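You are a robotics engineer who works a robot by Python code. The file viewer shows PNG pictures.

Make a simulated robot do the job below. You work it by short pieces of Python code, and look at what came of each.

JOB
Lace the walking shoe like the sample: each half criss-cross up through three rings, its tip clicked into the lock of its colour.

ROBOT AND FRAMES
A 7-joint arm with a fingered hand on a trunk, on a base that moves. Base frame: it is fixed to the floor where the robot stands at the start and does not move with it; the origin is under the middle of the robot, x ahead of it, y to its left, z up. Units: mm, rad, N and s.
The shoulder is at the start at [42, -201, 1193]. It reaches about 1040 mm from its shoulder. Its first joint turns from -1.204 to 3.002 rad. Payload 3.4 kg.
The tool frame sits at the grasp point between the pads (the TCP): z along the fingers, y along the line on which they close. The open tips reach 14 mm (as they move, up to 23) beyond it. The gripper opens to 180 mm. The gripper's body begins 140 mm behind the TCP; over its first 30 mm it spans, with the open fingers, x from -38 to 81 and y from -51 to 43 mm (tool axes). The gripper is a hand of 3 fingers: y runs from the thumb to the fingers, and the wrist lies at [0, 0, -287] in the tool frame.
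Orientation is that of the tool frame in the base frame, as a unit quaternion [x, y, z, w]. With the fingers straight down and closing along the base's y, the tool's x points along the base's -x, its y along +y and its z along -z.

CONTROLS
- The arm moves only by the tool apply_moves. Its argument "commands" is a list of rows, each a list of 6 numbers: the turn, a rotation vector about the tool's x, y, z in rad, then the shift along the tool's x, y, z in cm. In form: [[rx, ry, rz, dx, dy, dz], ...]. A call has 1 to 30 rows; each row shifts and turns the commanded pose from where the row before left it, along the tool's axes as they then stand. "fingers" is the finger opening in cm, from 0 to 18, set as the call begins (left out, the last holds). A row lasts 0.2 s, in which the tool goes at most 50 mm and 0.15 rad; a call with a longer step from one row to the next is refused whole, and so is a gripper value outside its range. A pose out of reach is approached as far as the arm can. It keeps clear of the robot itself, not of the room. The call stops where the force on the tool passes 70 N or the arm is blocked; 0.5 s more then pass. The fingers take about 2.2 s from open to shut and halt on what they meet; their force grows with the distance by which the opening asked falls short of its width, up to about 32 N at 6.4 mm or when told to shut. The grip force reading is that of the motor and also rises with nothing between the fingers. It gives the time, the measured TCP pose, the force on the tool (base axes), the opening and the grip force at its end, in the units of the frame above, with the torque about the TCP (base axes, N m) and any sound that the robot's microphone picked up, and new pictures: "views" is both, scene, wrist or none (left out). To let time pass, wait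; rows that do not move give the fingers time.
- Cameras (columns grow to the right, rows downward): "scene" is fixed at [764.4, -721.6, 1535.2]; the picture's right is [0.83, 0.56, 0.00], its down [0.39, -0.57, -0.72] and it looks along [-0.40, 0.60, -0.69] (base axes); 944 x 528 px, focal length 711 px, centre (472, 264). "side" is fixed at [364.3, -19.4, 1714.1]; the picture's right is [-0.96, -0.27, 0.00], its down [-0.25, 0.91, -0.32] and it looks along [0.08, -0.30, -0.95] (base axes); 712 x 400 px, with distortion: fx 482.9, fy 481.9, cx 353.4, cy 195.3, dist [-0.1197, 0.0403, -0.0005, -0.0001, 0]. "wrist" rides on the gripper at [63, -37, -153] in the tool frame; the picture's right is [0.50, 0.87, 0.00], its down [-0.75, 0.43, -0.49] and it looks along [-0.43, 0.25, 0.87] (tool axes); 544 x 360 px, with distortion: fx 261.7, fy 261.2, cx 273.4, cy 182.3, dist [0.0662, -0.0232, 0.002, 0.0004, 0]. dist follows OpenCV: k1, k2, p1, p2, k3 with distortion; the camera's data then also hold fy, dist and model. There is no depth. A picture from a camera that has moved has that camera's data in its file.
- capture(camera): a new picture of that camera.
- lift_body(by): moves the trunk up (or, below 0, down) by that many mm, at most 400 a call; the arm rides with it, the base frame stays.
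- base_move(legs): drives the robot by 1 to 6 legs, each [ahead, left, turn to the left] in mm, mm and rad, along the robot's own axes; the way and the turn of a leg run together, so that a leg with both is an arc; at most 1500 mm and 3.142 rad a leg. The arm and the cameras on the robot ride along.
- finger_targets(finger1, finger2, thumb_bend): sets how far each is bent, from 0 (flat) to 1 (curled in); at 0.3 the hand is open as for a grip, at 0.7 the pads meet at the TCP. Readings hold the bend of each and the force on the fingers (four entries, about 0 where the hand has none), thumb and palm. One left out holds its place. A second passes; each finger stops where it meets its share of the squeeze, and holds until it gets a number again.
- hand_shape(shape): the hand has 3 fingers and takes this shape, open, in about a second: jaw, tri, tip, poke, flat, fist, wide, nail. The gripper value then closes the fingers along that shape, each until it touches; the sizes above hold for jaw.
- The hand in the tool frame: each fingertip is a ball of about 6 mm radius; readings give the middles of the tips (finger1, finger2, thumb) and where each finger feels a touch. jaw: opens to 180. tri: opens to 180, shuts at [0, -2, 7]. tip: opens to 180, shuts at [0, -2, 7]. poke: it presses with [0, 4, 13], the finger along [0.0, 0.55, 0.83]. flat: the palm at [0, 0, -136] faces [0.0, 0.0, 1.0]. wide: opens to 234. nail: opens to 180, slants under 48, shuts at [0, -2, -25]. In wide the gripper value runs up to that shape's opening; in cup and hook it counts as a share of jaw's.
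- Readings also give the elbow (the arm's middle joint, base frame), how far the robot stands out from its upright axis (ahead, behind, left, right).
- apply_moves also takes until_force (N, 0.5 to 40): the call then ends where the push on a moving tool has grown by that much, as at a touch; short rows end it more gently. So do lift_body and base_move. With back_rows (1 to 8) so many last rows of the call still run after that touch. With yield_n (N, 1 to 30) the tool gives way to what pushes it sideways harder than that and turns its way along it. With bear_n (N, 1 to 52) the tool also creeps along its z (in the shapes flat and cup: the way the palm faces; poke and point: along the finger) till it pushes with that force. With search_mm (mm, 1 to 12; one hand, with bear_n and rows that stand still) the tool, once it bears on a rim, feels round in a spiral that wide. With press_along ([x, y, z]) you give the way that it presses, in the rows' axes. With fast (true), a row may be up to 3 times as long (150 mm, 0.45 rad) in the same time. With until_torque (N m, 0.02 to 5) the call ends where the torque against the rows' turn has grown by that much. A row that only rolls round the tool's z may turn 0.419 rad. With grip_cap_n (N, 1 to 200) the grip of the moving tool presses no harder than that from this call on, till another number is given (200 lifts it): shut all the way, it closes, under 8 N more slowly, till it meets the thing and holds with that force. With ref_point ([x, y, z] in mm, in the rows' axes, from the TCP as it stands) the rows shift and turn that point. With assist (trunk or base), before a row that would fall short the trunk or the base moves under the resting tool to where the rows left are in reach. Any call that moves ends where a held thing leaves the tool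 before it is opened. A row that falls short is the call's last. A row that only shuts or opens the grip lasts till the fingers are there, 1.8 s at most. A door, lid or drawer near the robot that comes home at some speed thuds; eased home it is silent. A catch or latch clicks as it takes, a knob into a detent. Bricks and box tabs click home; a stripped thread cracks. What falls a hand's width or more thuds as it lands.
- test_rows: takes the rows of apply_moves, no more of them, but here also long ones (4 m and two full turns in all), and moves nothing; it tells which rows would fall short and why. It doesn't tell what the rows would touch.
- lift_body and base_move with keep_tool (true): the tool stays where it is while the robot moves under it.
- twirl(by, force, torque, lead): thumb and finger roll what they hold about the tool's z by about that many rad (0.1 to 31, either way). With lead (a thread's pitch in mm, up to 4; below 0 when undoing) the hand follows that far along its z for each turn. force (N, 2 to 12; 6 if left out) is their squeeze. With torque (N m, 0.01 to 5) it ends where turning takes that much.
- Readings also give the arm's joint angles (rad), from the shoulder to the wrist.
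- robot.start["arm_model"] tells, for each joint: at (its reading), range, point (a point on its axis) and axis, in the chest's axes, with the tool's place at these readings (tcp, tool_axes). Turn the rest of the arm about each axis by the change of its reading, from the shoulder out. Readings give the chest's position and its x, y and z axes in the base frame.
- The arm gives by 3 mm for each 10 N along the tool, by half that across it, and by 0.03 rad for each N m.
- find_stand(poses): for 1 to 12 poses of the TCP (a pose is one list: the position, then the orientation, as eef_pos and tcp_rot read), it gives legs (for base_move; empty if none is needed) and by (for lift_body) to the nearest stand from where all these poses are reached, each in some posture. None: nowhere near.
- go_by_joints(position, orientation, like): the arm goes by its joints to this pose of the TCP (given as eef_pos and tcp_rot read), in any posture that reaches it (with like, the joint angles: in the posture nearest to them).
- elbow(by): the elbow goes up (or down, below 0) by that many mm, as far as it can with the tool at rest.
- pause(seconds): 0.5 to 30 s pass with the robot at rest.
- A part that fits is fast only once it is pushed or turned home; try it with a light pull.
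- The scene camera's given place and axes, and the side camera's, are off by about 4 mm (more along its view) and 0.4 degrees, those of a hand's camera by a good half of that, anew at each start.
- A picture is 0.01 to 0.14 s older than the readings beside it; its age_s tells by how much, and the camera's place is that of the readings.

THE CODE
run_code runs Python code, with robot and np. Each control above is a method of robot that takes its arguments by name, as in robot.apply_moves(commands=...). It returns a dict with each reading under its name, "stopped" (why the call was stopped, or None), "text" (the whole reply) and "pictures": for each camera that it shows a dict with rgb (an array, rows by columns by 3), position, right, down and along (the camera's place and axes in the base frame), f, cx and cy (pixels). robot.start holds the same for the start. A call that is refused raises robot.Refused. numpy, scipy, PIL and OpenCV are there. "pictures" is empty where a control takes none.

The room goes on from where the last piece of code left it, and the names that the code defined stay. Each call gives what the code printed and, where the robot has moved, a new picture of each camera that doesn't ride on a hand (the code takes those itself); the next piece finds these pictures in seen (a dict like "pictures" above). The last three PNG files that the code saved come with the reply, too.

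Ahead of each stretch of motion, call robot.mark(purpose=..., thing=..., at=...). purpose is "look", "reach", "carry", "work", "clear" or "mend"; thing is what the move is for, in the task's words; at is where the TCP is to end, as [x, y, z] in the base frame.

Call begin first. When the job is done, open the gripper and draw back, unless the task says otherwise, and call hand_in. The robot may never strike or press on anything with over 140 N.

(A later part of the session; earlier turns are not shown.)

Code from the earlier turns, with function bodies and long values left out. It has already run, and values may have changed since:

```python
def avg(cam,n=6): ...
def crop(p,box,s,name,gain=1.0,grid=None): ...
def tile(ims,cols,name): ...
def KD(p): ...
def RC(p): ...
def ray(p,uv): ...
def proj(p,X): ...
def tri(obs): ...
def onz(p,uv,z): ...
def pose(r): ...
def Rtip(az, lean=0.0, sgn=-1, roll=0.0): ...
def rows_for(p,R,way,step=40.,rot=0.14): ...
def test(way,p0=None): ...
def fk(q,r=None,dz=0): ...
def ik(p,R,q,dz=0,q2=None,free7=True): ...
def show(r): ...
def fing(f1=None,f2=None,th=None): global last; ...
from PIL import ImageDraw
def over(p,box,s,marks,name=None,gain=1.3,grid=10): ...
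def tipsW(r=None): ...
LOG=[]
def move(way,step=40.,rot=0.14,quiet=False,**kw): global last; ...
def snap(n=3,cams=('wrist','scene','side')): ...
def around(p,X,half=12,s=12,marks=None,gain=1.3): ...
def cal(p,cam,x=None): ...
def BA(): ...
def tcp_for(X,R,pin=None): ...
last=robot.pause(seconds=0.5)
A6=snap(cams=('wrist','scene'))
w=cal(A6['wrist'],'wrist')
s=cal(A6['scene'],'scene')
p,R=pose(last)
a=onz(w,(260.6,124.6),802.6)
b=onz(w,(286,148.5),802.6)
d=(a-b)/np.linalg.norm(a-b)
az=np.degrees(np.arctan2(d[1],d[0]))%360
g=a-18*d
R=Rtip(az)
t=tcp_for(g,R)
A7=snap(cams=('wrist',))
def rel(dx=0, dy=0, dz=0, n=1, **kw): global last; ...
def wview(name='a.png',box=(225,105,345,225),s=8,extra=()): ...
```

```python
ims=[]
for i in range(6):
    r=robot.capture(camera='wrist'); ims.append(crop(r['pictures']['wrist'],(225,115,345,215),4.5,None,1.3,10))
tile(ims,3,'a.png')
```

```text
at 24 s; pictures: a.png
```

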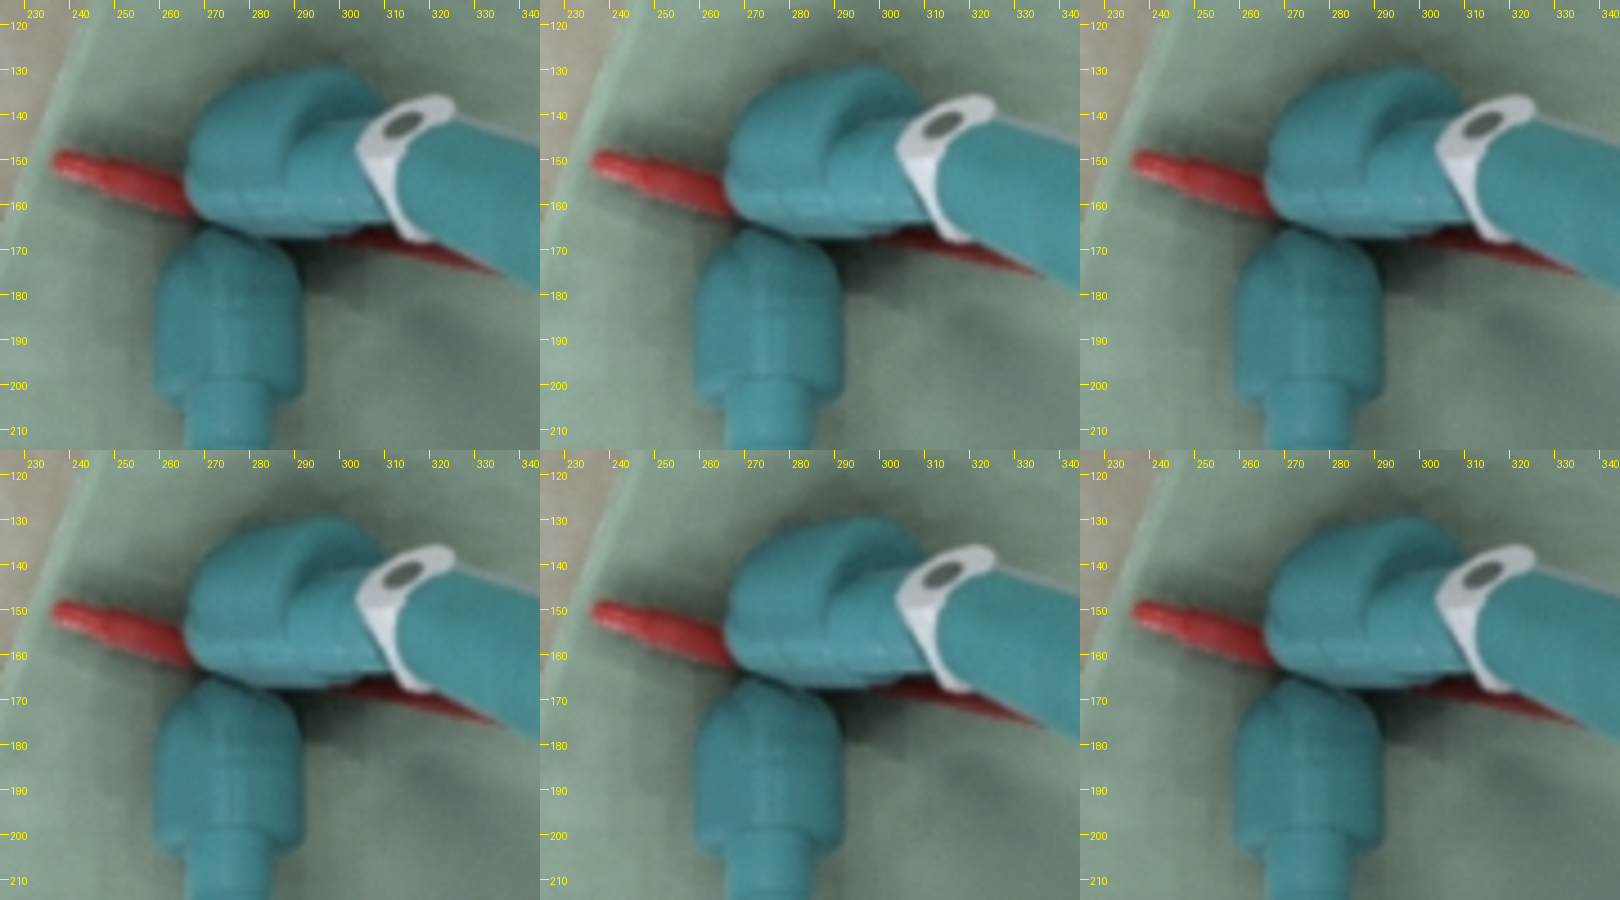

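```python
rel(dz=-3.0)
def wv(name='a.png',box=(215,105,335,225),s=8,extra=(),n=3):
    avg('wrist',1)
    a=snap(n); over(cal(a['wrist'],'wrist'),box,s,list(extra),name); return a
A9=wv()
over(cal(A9['scene'],'scene'),(355,385,425,445),14,[(x,6) for x in tipsW()],'b.png',gain=1.6)
```

```text
t 25.2 stop stopped in row 1: the held thing left the tool; the commanded pose is now the measured one pos [403.1, -359.8, 815.2] F [0.8, 0.2, 1.6] T [0.0, -0.02, -0.01]
 bend [0.69, 0.7, 0.14] ff [0.6, 0.1, 0.0, 0.1, 0.0, 0.0] tips [[8.2, 4.2, 7.2], [-6.2, 3.0, 6.8], [-0.3, -117.9, -2.5]] w 108.9 gf 0.6
 q [-0.658, 1.953, 0.304, 2.0, -1.496, 1.04, -2.299] elbow [166.3, -554.0, 1281.7]
  touch [[7.6, 3.5, 14.9], None, None]
  joints allow a turn about the tool's z of [5.76, -0.698]
  stopped in row 1 the held thing left the tool; the commanded pose is now the measured one
at 25 s; pictures: scene, side, a.png, b.png
```

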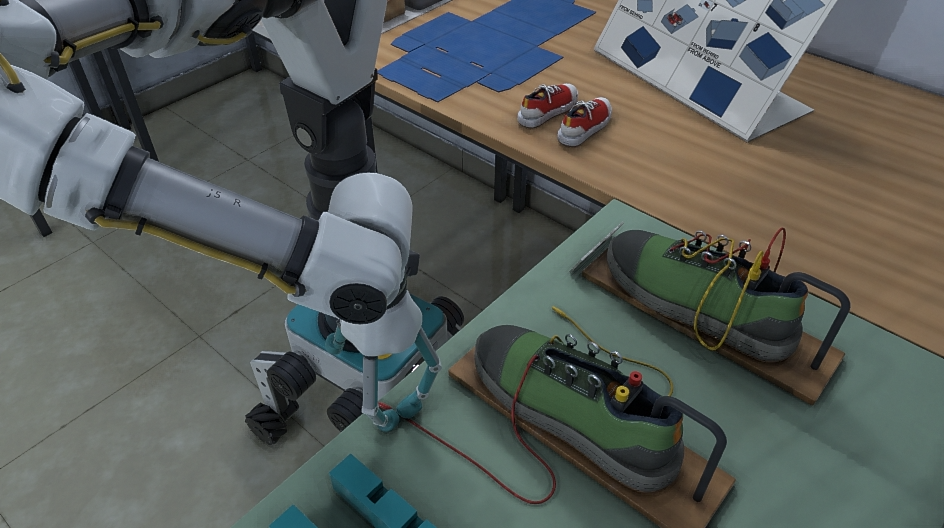

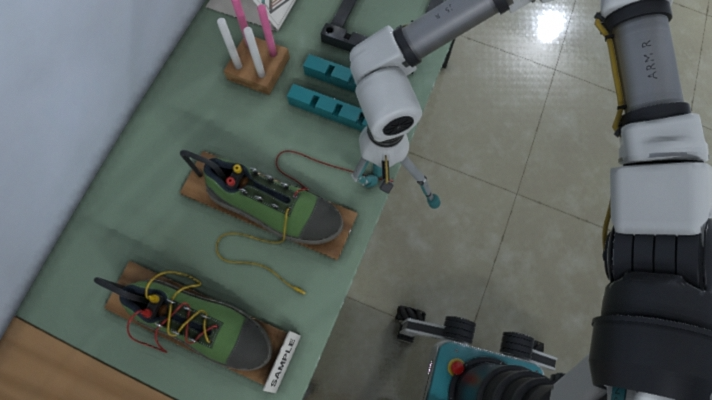

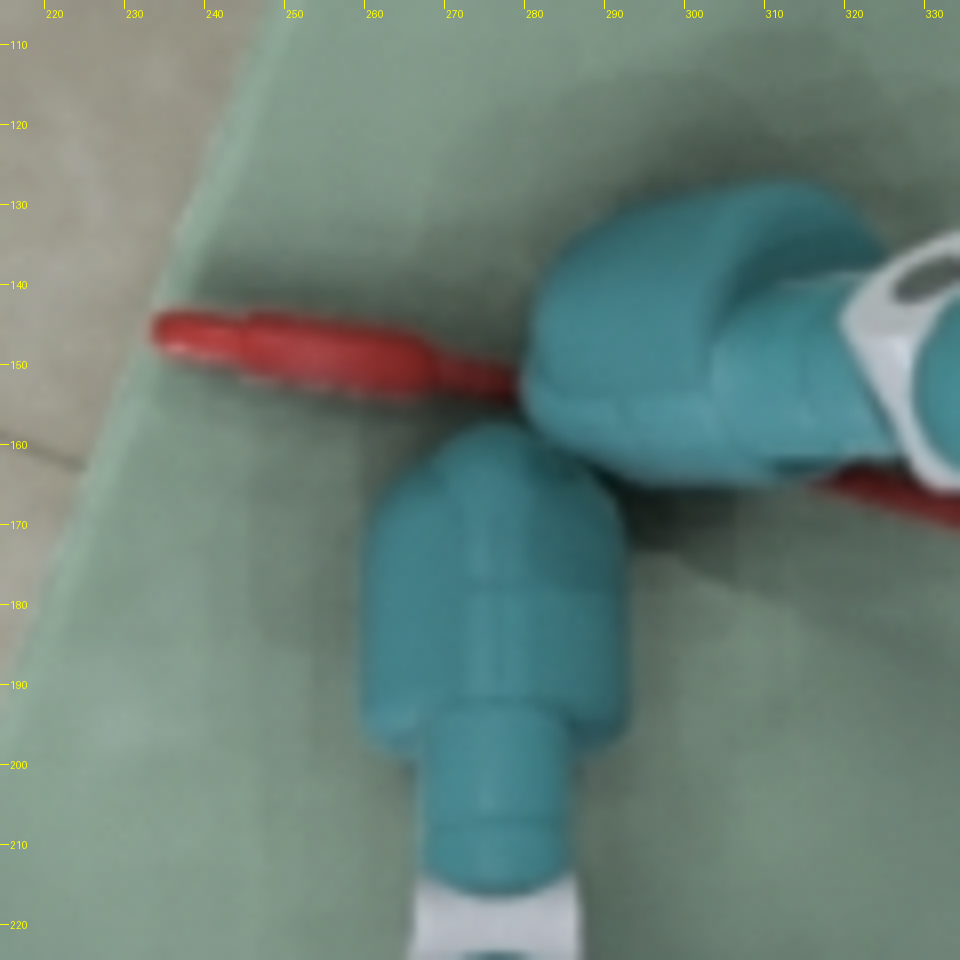

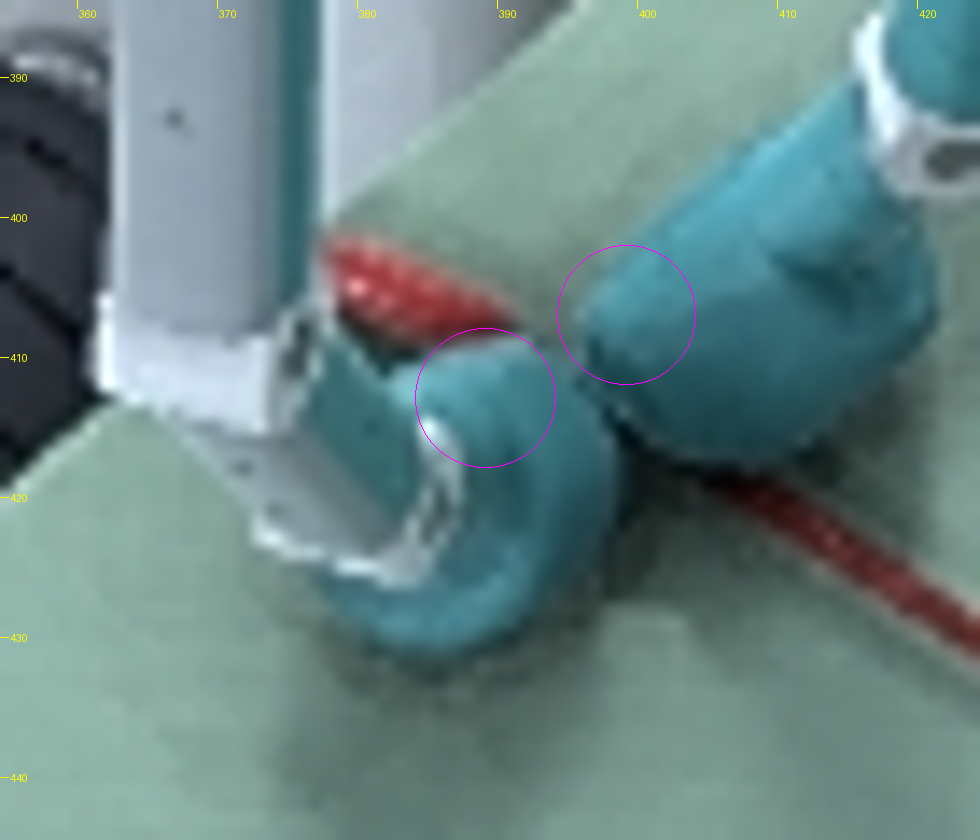

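```python
a=LOG[0]; s=cal(a['scene'],'scene'); dd=cal(a['side'],'side'); w=cal(a['wrist'],'wrist'); p,R=pose(a['r'])
def onplane(pic,uv,P,n):
    o,v=ray(pic,uv); return o+v*((P-o)@n)/(v@n)
# finger2 plane
rad=R@np.array([-.866,.5,0]); nrm=np.cross(R[:,2],rad)
if nrm@(s['position']-p)<0: nrm=-nrm
for nm,uv,off in [('dist cap',(270.5,209.3),7),('mid cap',(276.5,163.5),8.5),('base',(228,81),0),('ball',(250.5,226.5),0)]:
    X=onplane(s,uv,p+nrm*off,nrm); print(nm,(X-p)@rad,(X-p)@R[:,2])
# rim of the cap
im=crop(s,(230,190,290,250),14,None,1.5,10); d=ImageDraw.Draw(im)
def draw_cyl(d,pic,box,sc,c,e,nd,nl,r,l0,l1,col):
    for l in (l0,l1):
        P=[c+e*l+r*(np.cos(t)*nd+np.sin(t)*nl) for t in np.linspace(0,2*np.pi,40)]
        uv=(proj(pic,P)-box[:2]+.5)*sc; d.line([tuple(x) for x in uv],fill=col)
sl=np.radians(48); e=-rad*np.sin(sl)+R[:,2]*np.cos(sl); nd=rad*np.cos(sl)+R[:,2]*np.sin(sl)
c=p+R@np.array([-15.4,8.9,7])
draw_cyl(d,s,np.array([230,190]),14,c+nd*5.5,e,nd,nrm,11.5,-13,4,(255,0,255))
im.save('a.png')
im=crop(w,(250,160,305,240),11,None,1.3,10); d=ImageDraw.Draw(im); draw_cyl(d,w,np.array([250,160]),11,c+nd*5.5,e,nd,nrm,11.5,-13,4,(255,0,255)); im.save('b.png')
```

```text
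dist cap 44.40606913026896 -19.368877034291597
mid cap 59.73822581067445 -69.01931436829317
base 34.022889842786704 -136.84700344380428
ball 18.96559370674001 7.651930313257845
at 25 s; pictures: a.png, b.png
```

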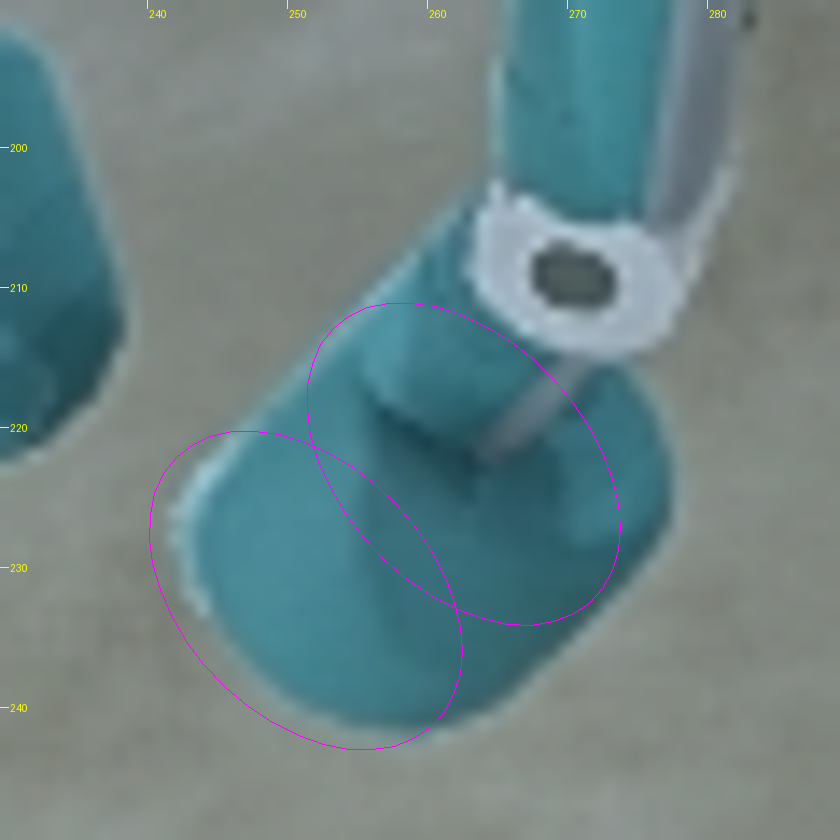

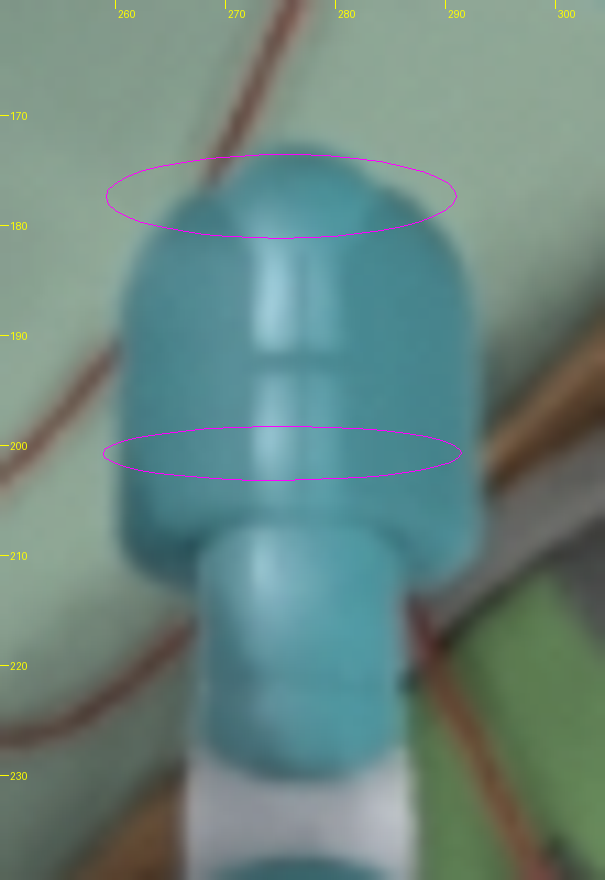

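```python
w=cal(A9['wrist'],'wrist'); p,R=pose(last)
a=onz(w,(233.3,145.6),803); b=onz(w,(269,150.6),803); print(a,b,np.linalg.norm(a-b))
for uv in [(248,107),(233,143),(216,188)]: print('edge',onz(w,uv,800))
rel(dz=-4.0)
fing(0.665,0.665)
d=(a-b)/np.linalg.norm(a-b); az=np.degrees(np.arctan2(d[1],d[0]))%360; print(az)
g=a-18*d; R=Rtip(az); t=tcp_for(g,R); print(t)
move([((t[0],t[1],820),R),((t[0],t[1],816.3),R)],step=8)
A10=wv()
```

```text
[ 375.14 -359.97  803.  ] [ 399.11 -356.66  803.  ] 24.194655363268215
edge [ 378.52 -333.09  800.  ]
edge [ 374.43 -359.45  800.  ]
edge [ 369.77 -398.    800.  ]
t 25.9 stop None pos [404.4, -359.0, 818.4] F [0.1, 0.2, 0.6] T [0.0, -0.02, 0.0]
 bend [0.69, 0.69, 0.14] ff [0.1, 0.0, 0.1, 0.0, 0.0, 0.0] tips [[6.8, 4.2, 6.9], [-7.3, 4.5, 6.8], [-0.3, -117.9, -2.5]] w 107.2 gf 0.1
 q [-0.646, 1.95, 0.302, 2.002, -1.492, 1.051, -2.302] elbow [164.1, -557.2, 1284.0]
  joints allow a turn about the tool's z of [5.76, -0.698]
t 26.8 stop None pos [404.6, -358.9, 818.6] F [-0.1, -0.9, 0.6] T [-0.01, -0.01, 0.03]
 bend [0.66, 0.66, 0.14] ff [0.1, 0.1, 0.0, 0.0, 0.1, 0.0] tips [[13.1, 7.8, 7.7], [-12.8, 7.8, 7.4], [-0.3, -117.9, -2.5]] w 111.5 gf 0.0
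 q [-0.646, 1.951, 0.302, 2.002, -1.492, 1.049, -2.302] elbow [166.4, -553.7, 1285.1]
  mean force [-0.05, -0.25, 0.04]
187.8676972277489
[ 387.72 -358.23  810.  ]
t 28.1 stop None pos [386.6, -357.9, 815.6] F [-0.1, -0.8, 0.1] T [0.0, 0.01, 0.0]
 bend [0.66, 0.66, 0.14] ff [0.0, 0.1, 0.1, 0.0, 0.0, 0.1] tips [[13.1, 7.8, 7.7], [-12.8, 7.8, 7.4], [-0.3, -117.9, -2.5]] w 111.5 gf 0.1
 q [-0.602, 1.901, 0.269, 2.049, -1.534, 1.073, -2.653] elbow [149.0, -560.2, 1273.1]
  joints allow a turn about the tool's z of [6.109, -0.349]
  err [-1.12  0.33 -0.7 ] [ 0.09 -0.08 -0.33]
at 28 s; pictures: scene, side, a.png
```

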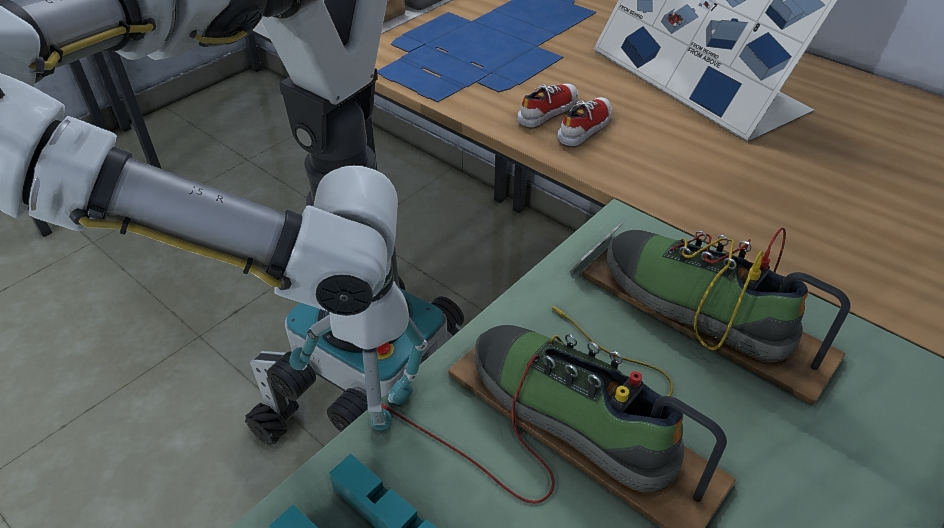

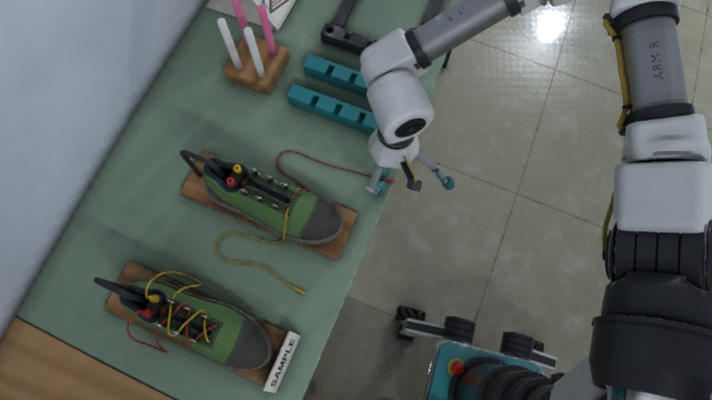

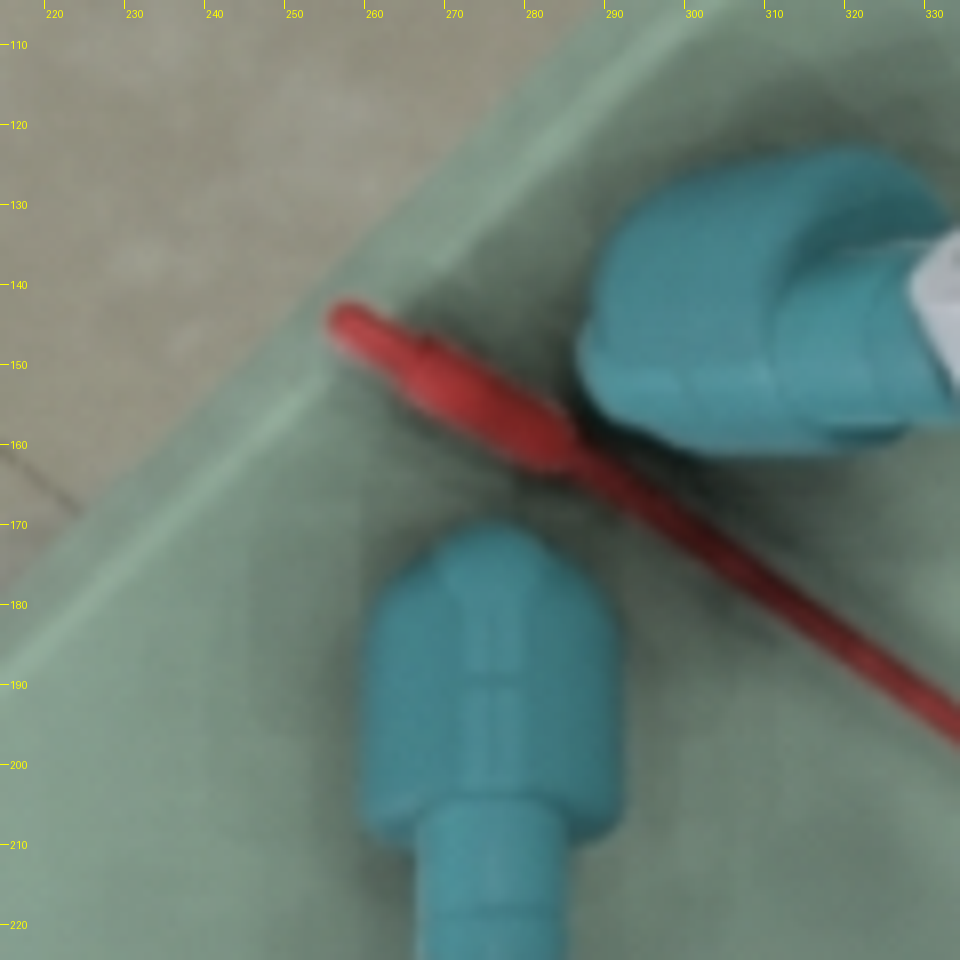

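```python
w=cal(A10['wrist'],'wrist'); p,R=pose(last)
for uv in [(255.4,143.2),(286,161.5)]:
    X=onz(w,uv,803); print(X,R.T@(X-p))
rel(dy=-2.5,dz=0.5)
if max(last['finger forces'][:2])<0.25:
    fing(0.686,0.686)
A11=wv()
```

```text
[ 370.84 -359.49  803.  ] [  0.48 -15.85  12.58]
[ 395.6  -357.46  803.  ] [-0.76  8.96 12.61]
t 28.6 stop None pos [383.6, -359.3, 816.8] F [0.0, 0.2, -0.1] T [0.0, -0.01, 0.0]
 bend [0.66, 0.66, 0.14] ff [0.0, 0.0, 0.0, 0.1, 0.0, 0.1] tips [[13.1, 7.8, 7.7], [-12.8, 7.8, 7.4], [-0.3, -117.9, -2.5]] w 111.5 gf 0.0
 q [-0.593, 1.895, 0.264, 2.056, -1.539, 1.077, -2.648] elbow [148.1, -560.8, 1273.4]
  joints allow a turn about the tool's z of [6.109, -0.349]
t 29.5 stop None pos [383.6, -359.2, 816.7] F [-0.3, 0.5, 0.4] T [0.0, 0.0, -0.01]
 bend [0.68, 0.68, 0.14] ff [0.1, 0.0, 0.1, 0.1, 0.1, 0.1] tips [[9.6, 5.4, 6.7], [-9.7, 5.5, 7.0], [-0.3, -117.9, -2.5]] w 109.4 gf 0.2
 q [-0.595, 1.895, 0.264, 2.056, -1.539, 1.077, -2.648] elbow [148.1, -560.8, 1273.4]
  mean force [-0.03, 0.0, 0.08]
at 30 s; pictures: scene, side, a.png
```

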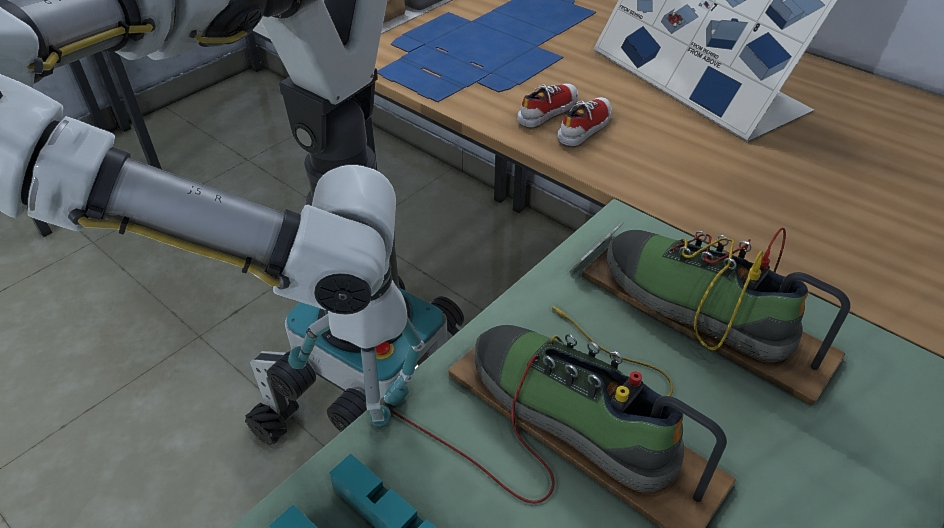

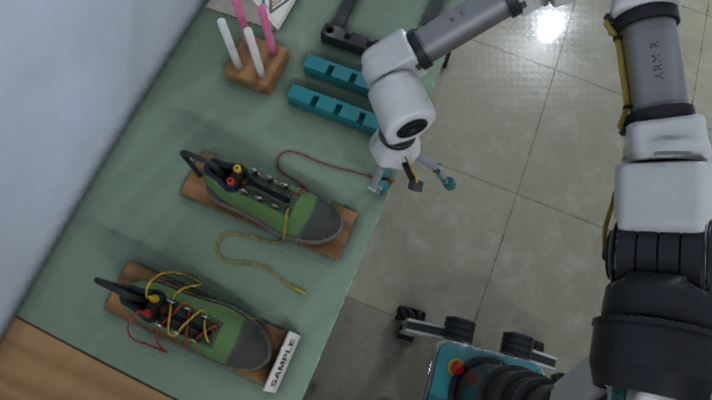

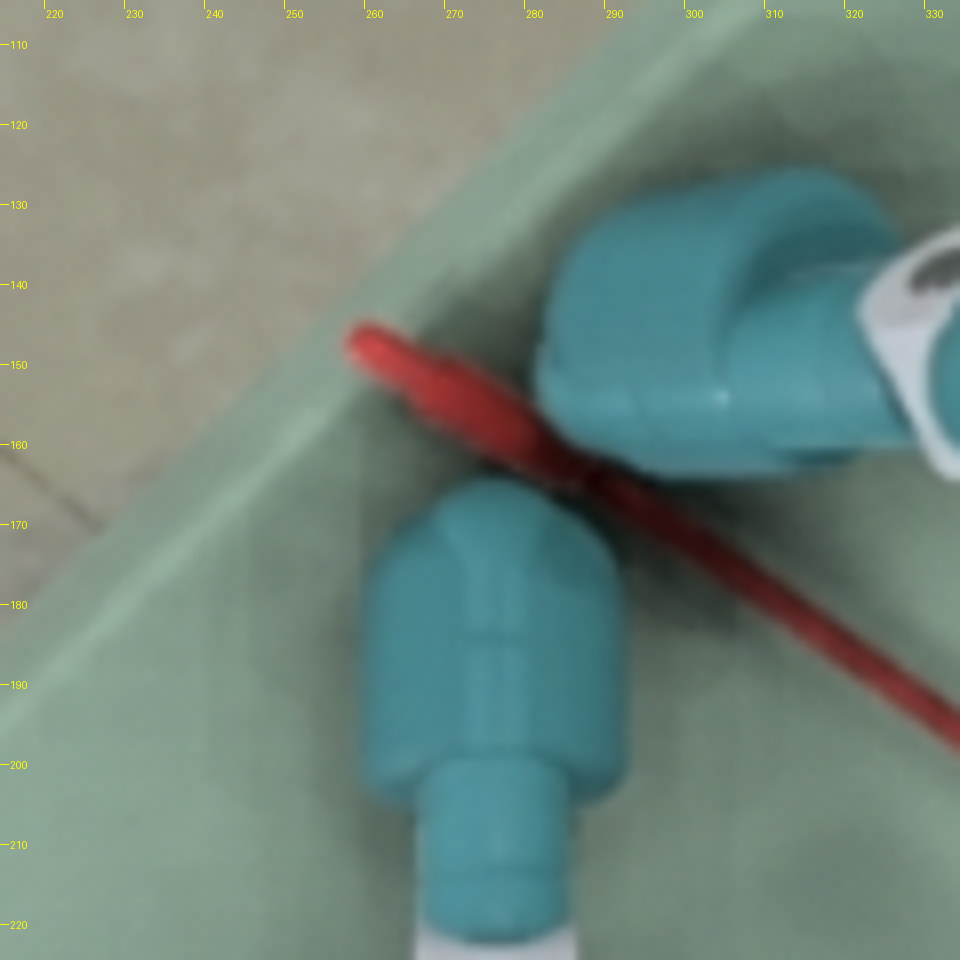

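```python
def brief(r): print('t',r['clock'],r['stopped'],'pos',r['eef_pos'],'F',r['force'],'ff',r['finger forces'][:2],'tips',r['fingertips'][:2],'bend',r['bend'],'touch',r.get('touch'))
for i in range(6):
    last=robot.apply_moves(commands=[[0,0,0,0,0,0.05]]); brief(last)
    if max(last['finger forces'][:2])>0.25: break
A12=wv()
```

```text
t 29.9 None pos [383.6, -359.2, 816.7] F [0.6, -1.7, -0.2] ff [0.0, 0.0] tips [[9.6, 5.4, 6.7], [-9.7, 5.5, 7.0]] bend [0.68, 0.68, 0.14] touch None
t 30.6 None pos [382.8, -358.5, 813.8] F [-0.4, -0.3, 1.0] ff [1.0, 0.4] tips [[9.6, 5.4, 6.7], [-9.5, 6.2, 7.4]] bend [0.68, 0.68, 0.14] touch [[9.1, 4.9, 15.4], [-9.4, 4.2, 15.3], None]
at 31 s; pictures: scene, side, a.png
```

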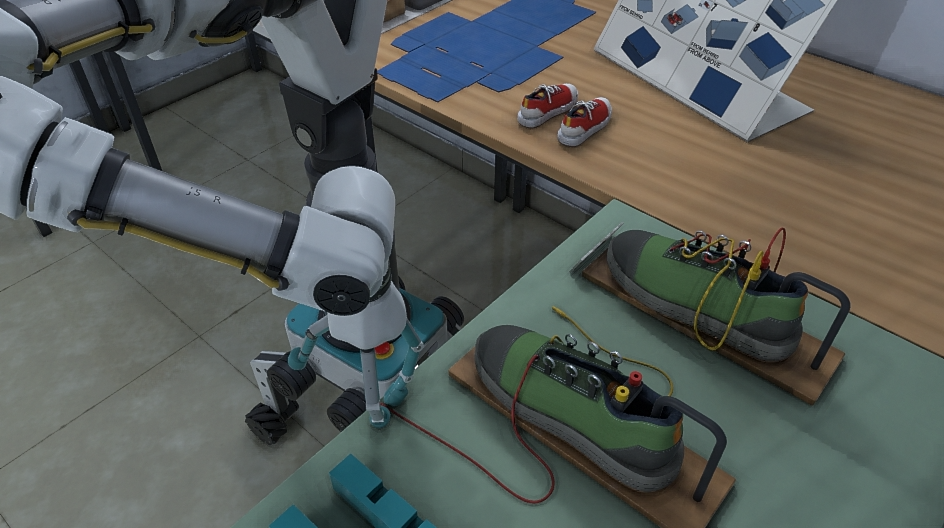

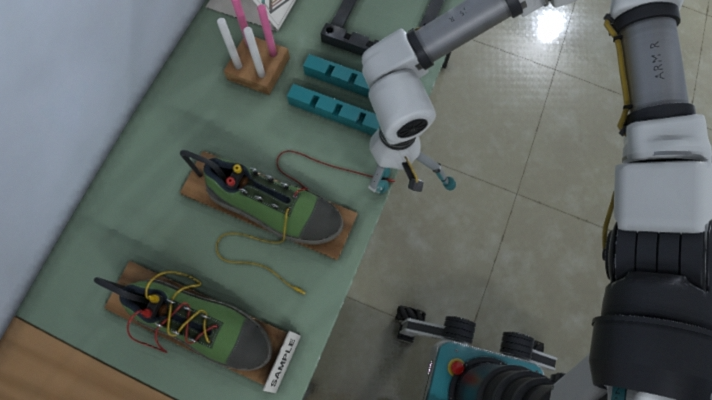

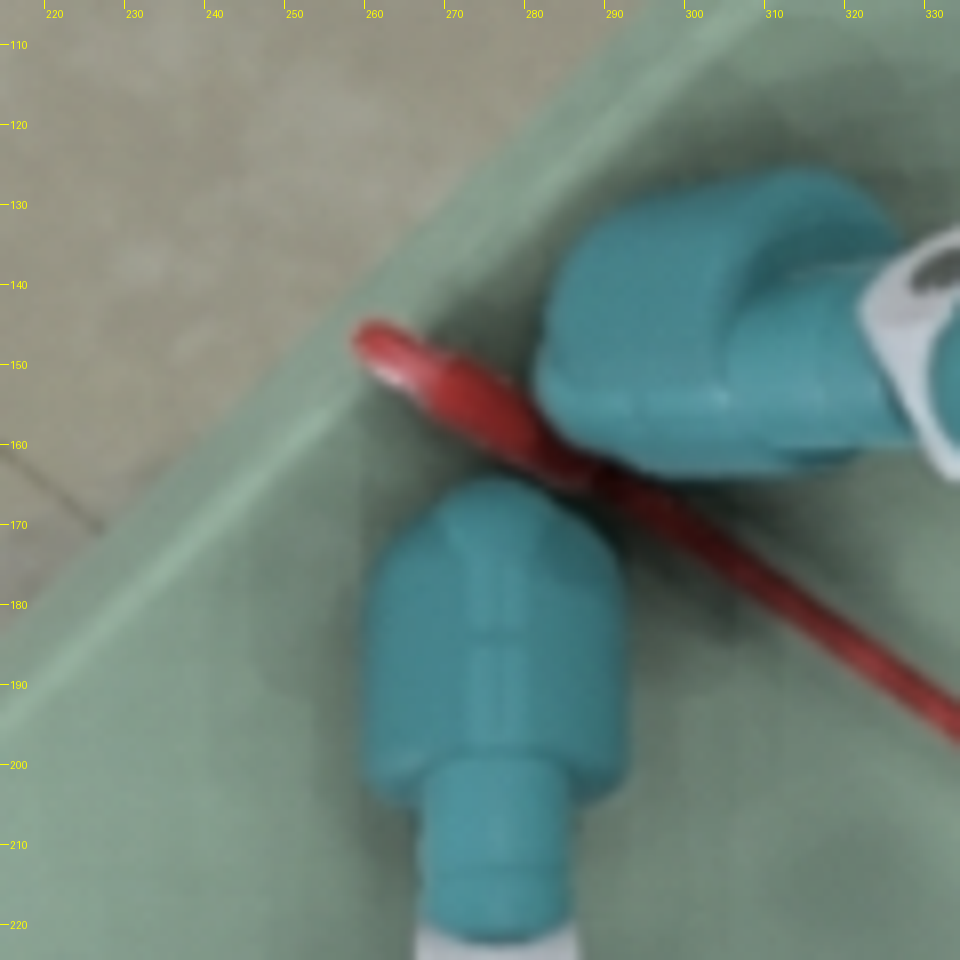

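```python
robot.mark(purpose='reach',thing='red lace tip',at=[383,-359,815])
last=robot.apply_moves(commands=[[0,0,0,0,0,-0.04]]); brief(last)
last=robot.finger_targets(finger1=0.697,finger2=0.697); brief(last)
A13=wv()
```

```text
t 30.9 None pos [382.6, -358.1, 813.8] F [1.6, -0.2, 0.9] ff [0.4, 0.5] tips [[9.9, 5.0, 6.5], [-9.5, 6.2, 7.4]] bend [0.68, 0.68, 0.14] touch [[9.3, 4.9, 15.3], [-9.9, 4.6, 14.5], None]
t 32.3 None pos [382.9, -358.1, 813.9] F [0.8, -0.8, 0.4] ff [0.1, 0.1] tips [[8.9, 5.1, 6.1], [-8.5, 5.0, 6.9]] bend [0.68, 0.69, 0.14] touch None
at 32 s; pictures: scene, side, a.png
```

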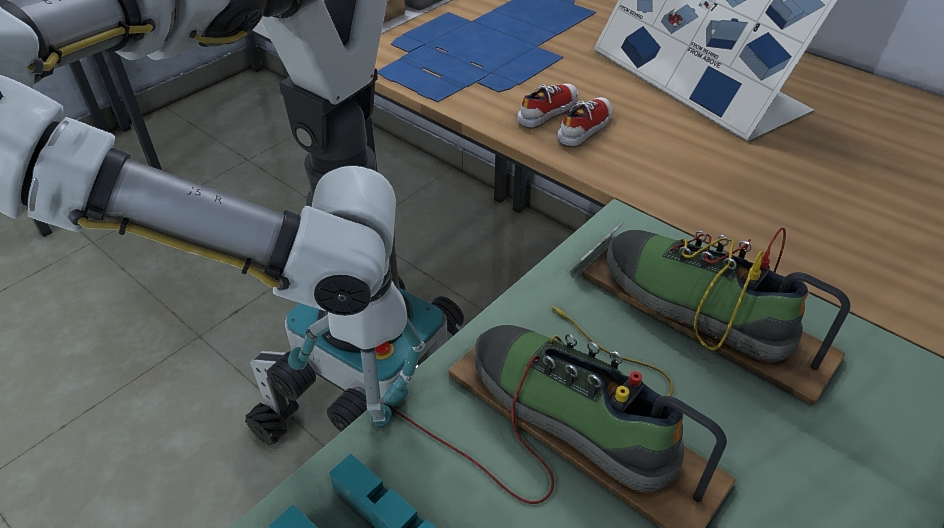

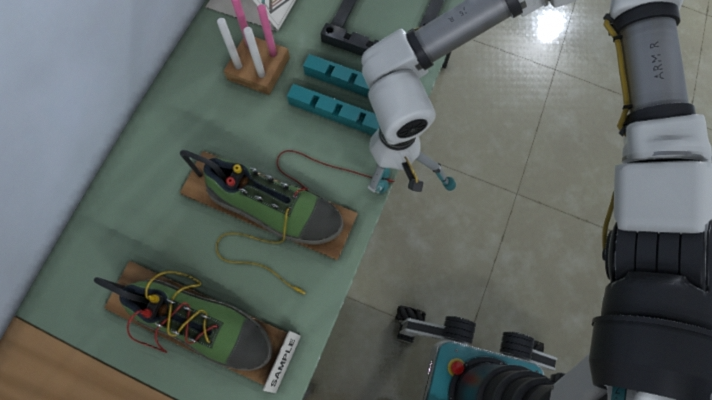

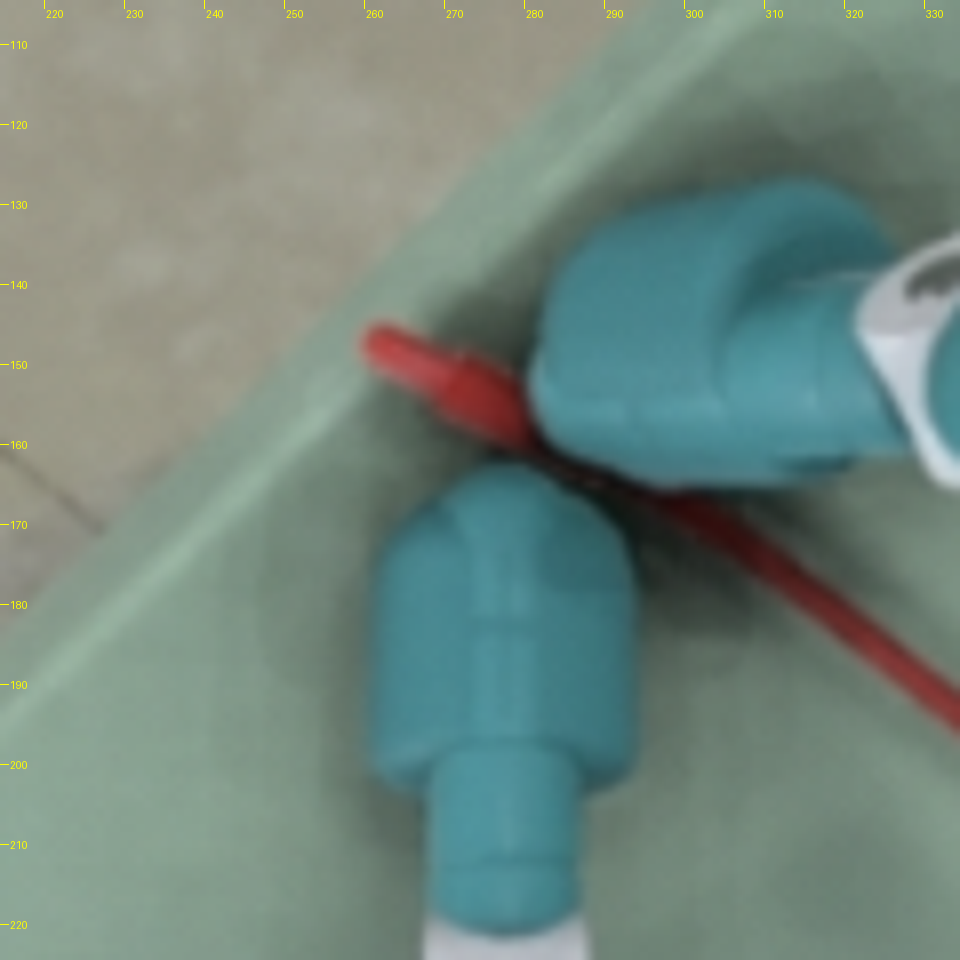

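```python
robot.mark(purpose='carry',thing='red lace tip',at=[383,-359,823])
last=robot.apply_moves(commands=[[0,0,0,0,0,-0.2]]*4); brief(last)
A14=wv()
over(cal(A14['scene'],'scene'),(345,380,415,440),14,[(x,6) for x in tipsW()],'b.png',gain=1.6)
```

```text
t 33.5 None pos [383.1, -357.4, 824.2] F [-0.4, -0.3, -0.4] ff [0.0, 0.0] tips [[6.9, 4.9, 7.4], [-6.5, 4.4, 7.1]] bend [0.69, 0.69, 0.14] touch None
at 34 s; pictures: scene, side, a.png, b.png
```

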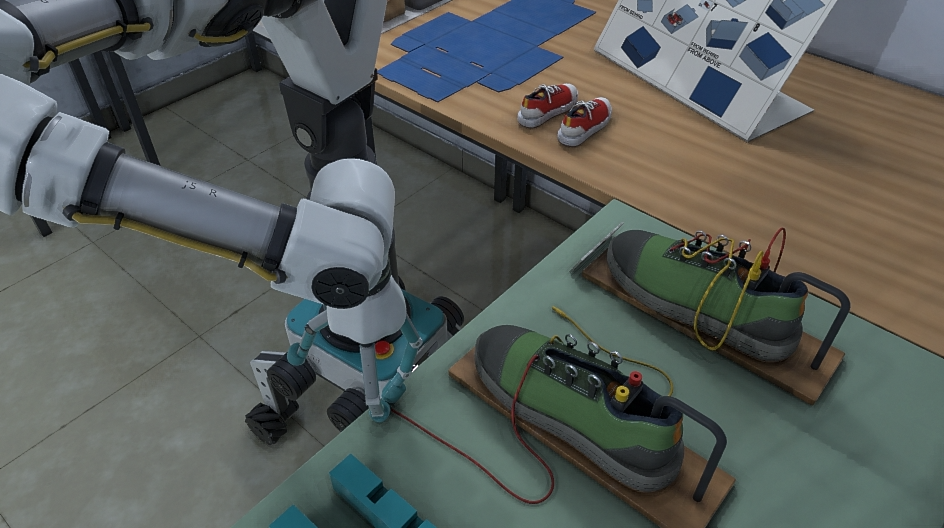

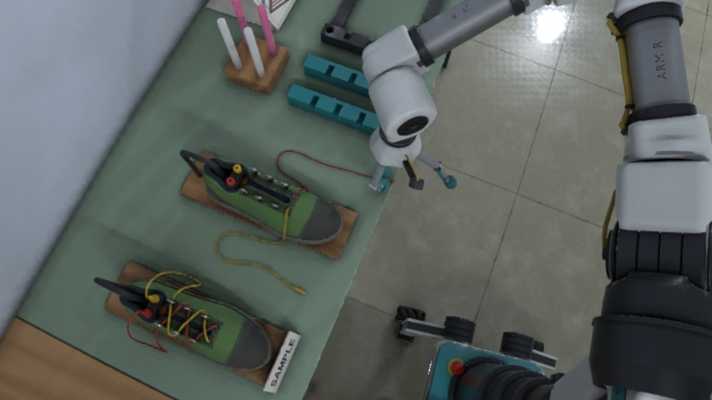

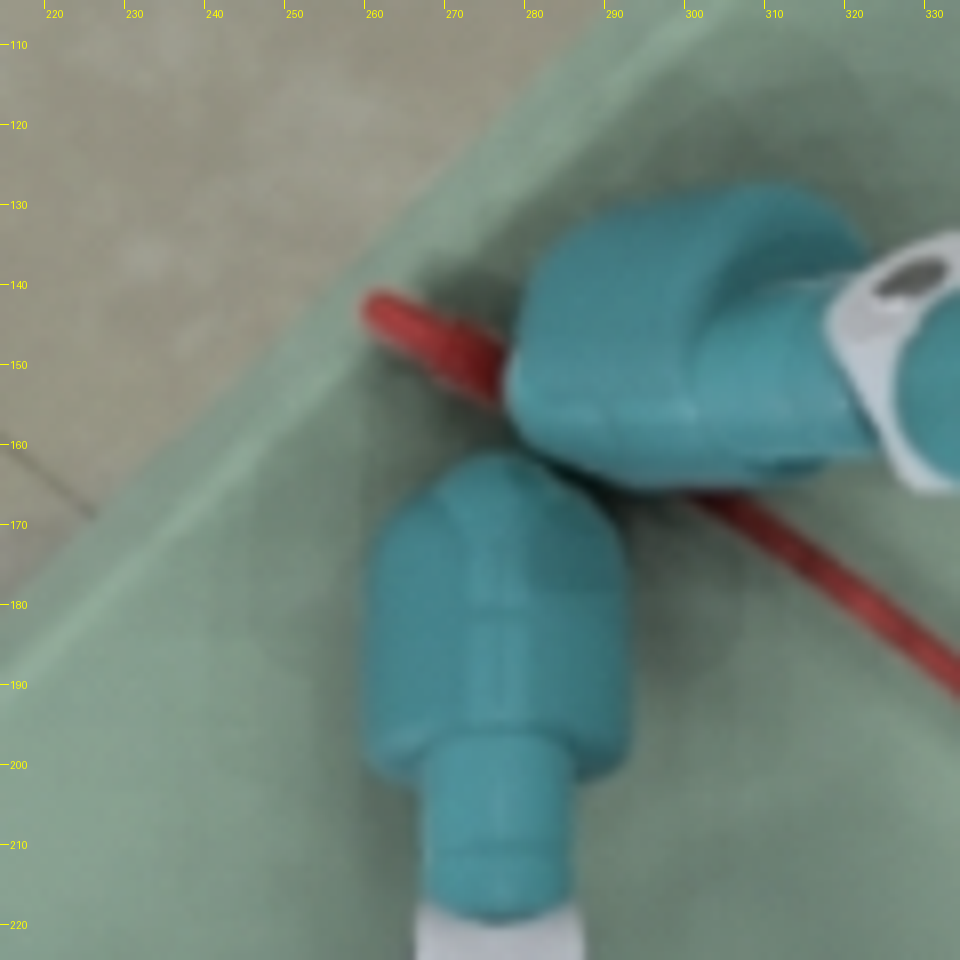

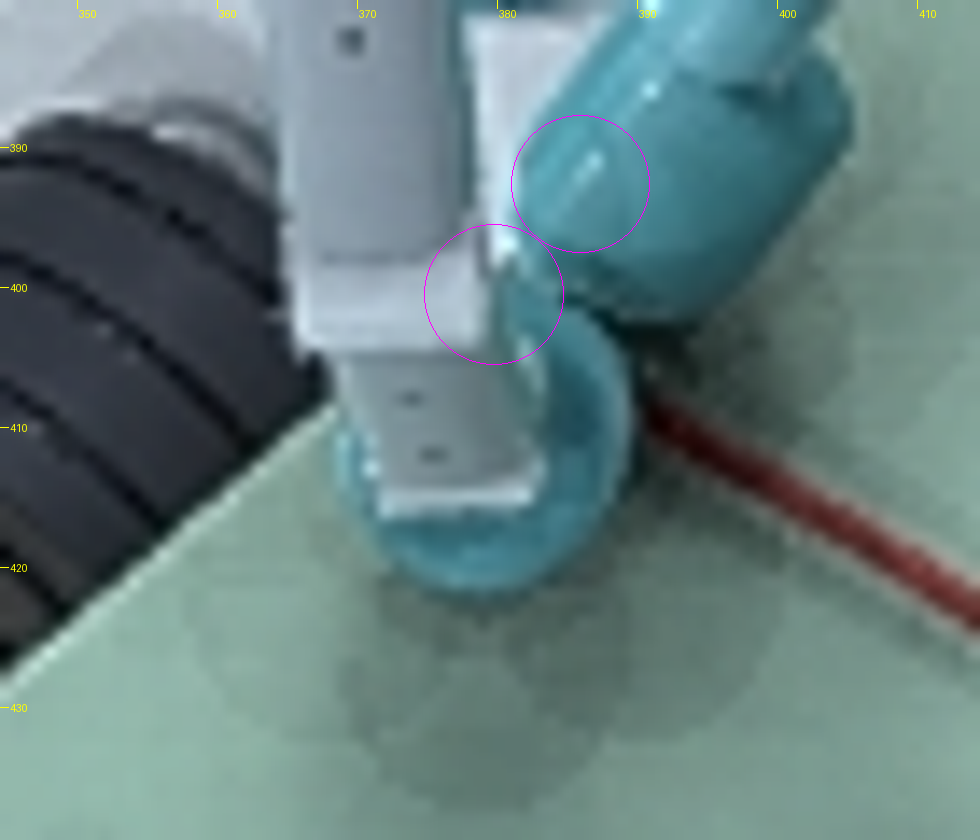

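```python
robot.mark(purpose='mend',thing='red lace tip',at=[383,-358,824])
fing(0.74,0.74)
A15=wv()
```

```text
t 34.4 stop None pos [383.0, -357.7, 824.1] F [-0.5, -0.7, -0.2] T [0.02, -0.02, 0.03]
 bend [0.71, 0.71, 0.14] ff [0.1, 0.1, 0.0, 0.0, 0.0, 0.0] tips [[4.3, -1.3, 4.1], [-3.5, -0.8, 4.3], [-0.3, -117.9, -2.5]] w 101.4 gf 0.0
 q [-0.564, 1.885, 0.257, 2.059, -1.532, 1.1, -2.655] elbow [142.1, -564.1, 1275.5]
  mean force [0.03, 0.12, -0.01]
at 34 s; pictures: scene, side, a.png
```

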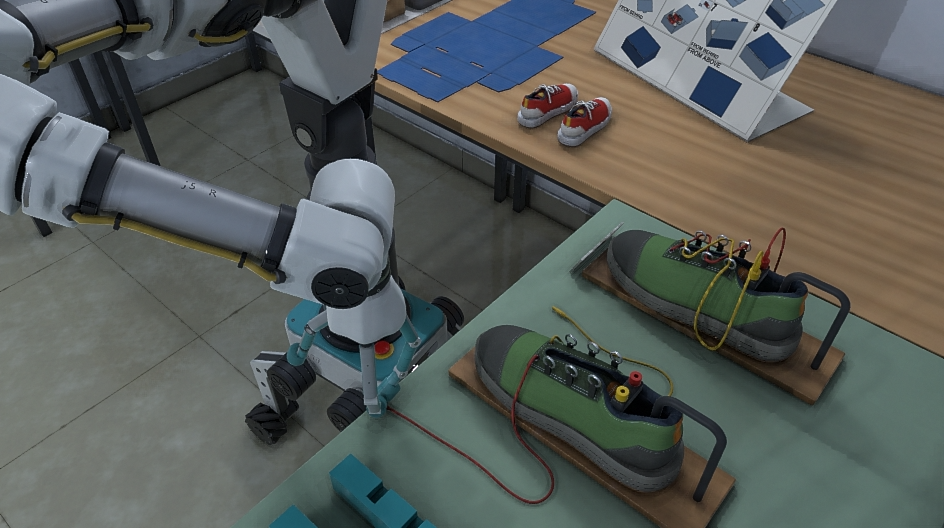

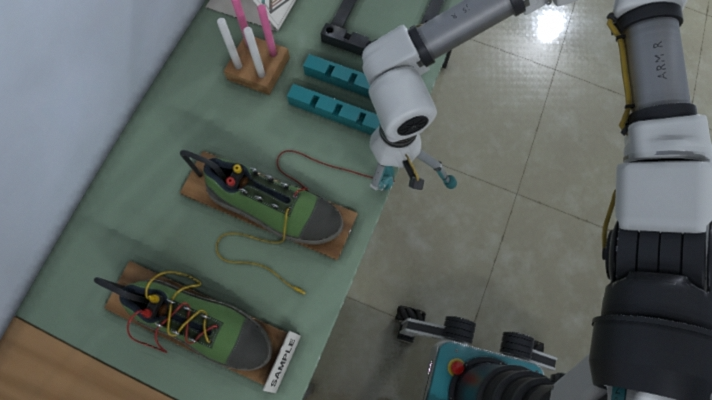

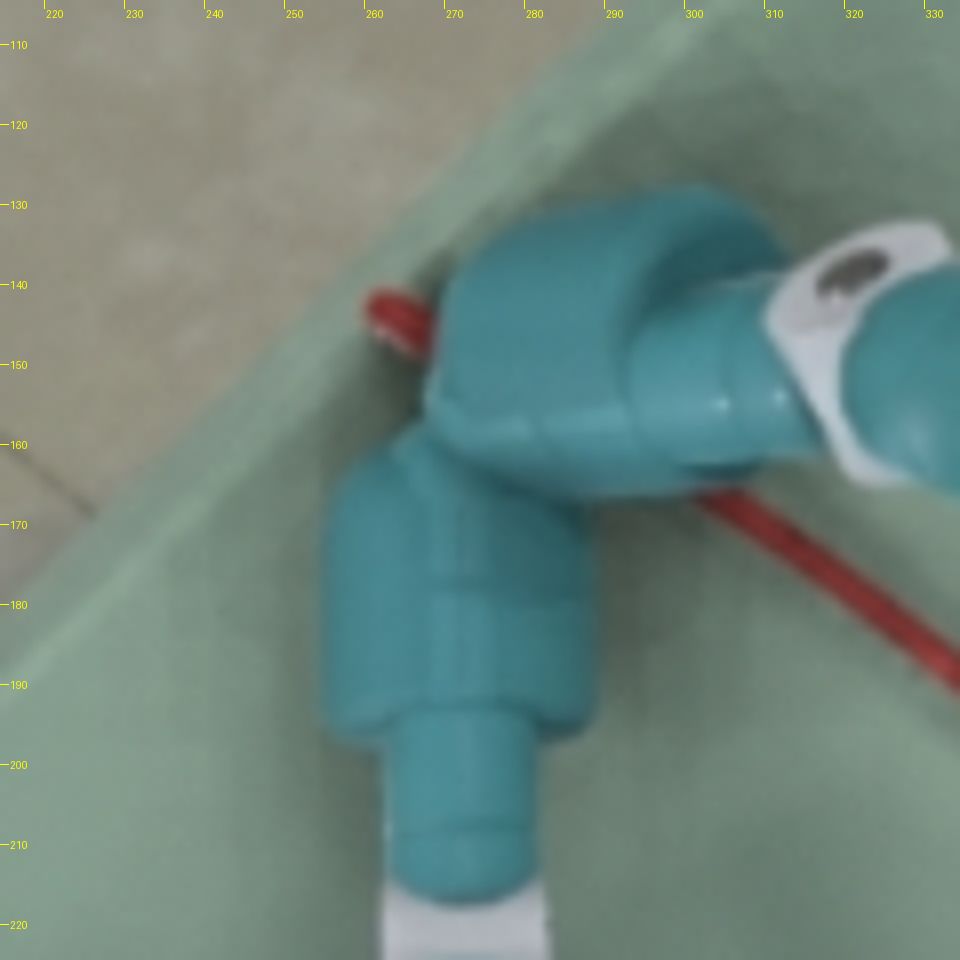

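```python
w=cal(A14['wrist'],'wrist'); p,R=pose(A14['r'])
for uv,z in [((259.8,141.8),803),((305,167.5),802),((333,188.5),802),((298,105),800),((216,190),800)]:
    X=onz(w,uv,z); print(X,R.T@(X-p))
last=robot.finger_targets(finger1=0.697,finger2=0.697); brief(last)
robot.mark(purpose='work',thing='red lace tip',at=[364,-360,815])
last=robot.apply_moves(commands=[[0,0,0,0,1.5,0.3],[0,0,0,0,0,0.47]]); brief(last)
A16=wv()
```

```text
[ 371.51 -359.46  803.  ] [ -0.48 -11.77  21.2 ]
[ 409.98 -355.65  802.  ] [-1.87 26.87 22.2 ]
[ 438.88 -356.19  802.  ] [-6.28 55.44 22.2 ]
[ 376.97 -324.46  800.  ] [33.46 -1.66 24.2 ]
[ 368.47 -413.51  800.  ] [-53.65 -22.02  24.2 ]
t 35.3 None pos [382.9, -357.7, 824.1] F [-0.5, -1.1, -0.1] ff [0.1, 0.0] tips [[7.5, 3.7, 8.0], [-6.5, 4.1, 7.7]] bend [0.69, 0.69, 0.14] touch None
t 36.3 None pos [398.0, -356.3, 815.6] F [0.0, -0.6, 0.2] ff [0.0, 0.0] tips [[7.5, 3.7, 8.0], [-6.5, 4.1, 7.7]] bend [0.69, 0.69, 0.14] touch None
at 36 s; pictures: scene, side, a.png
```

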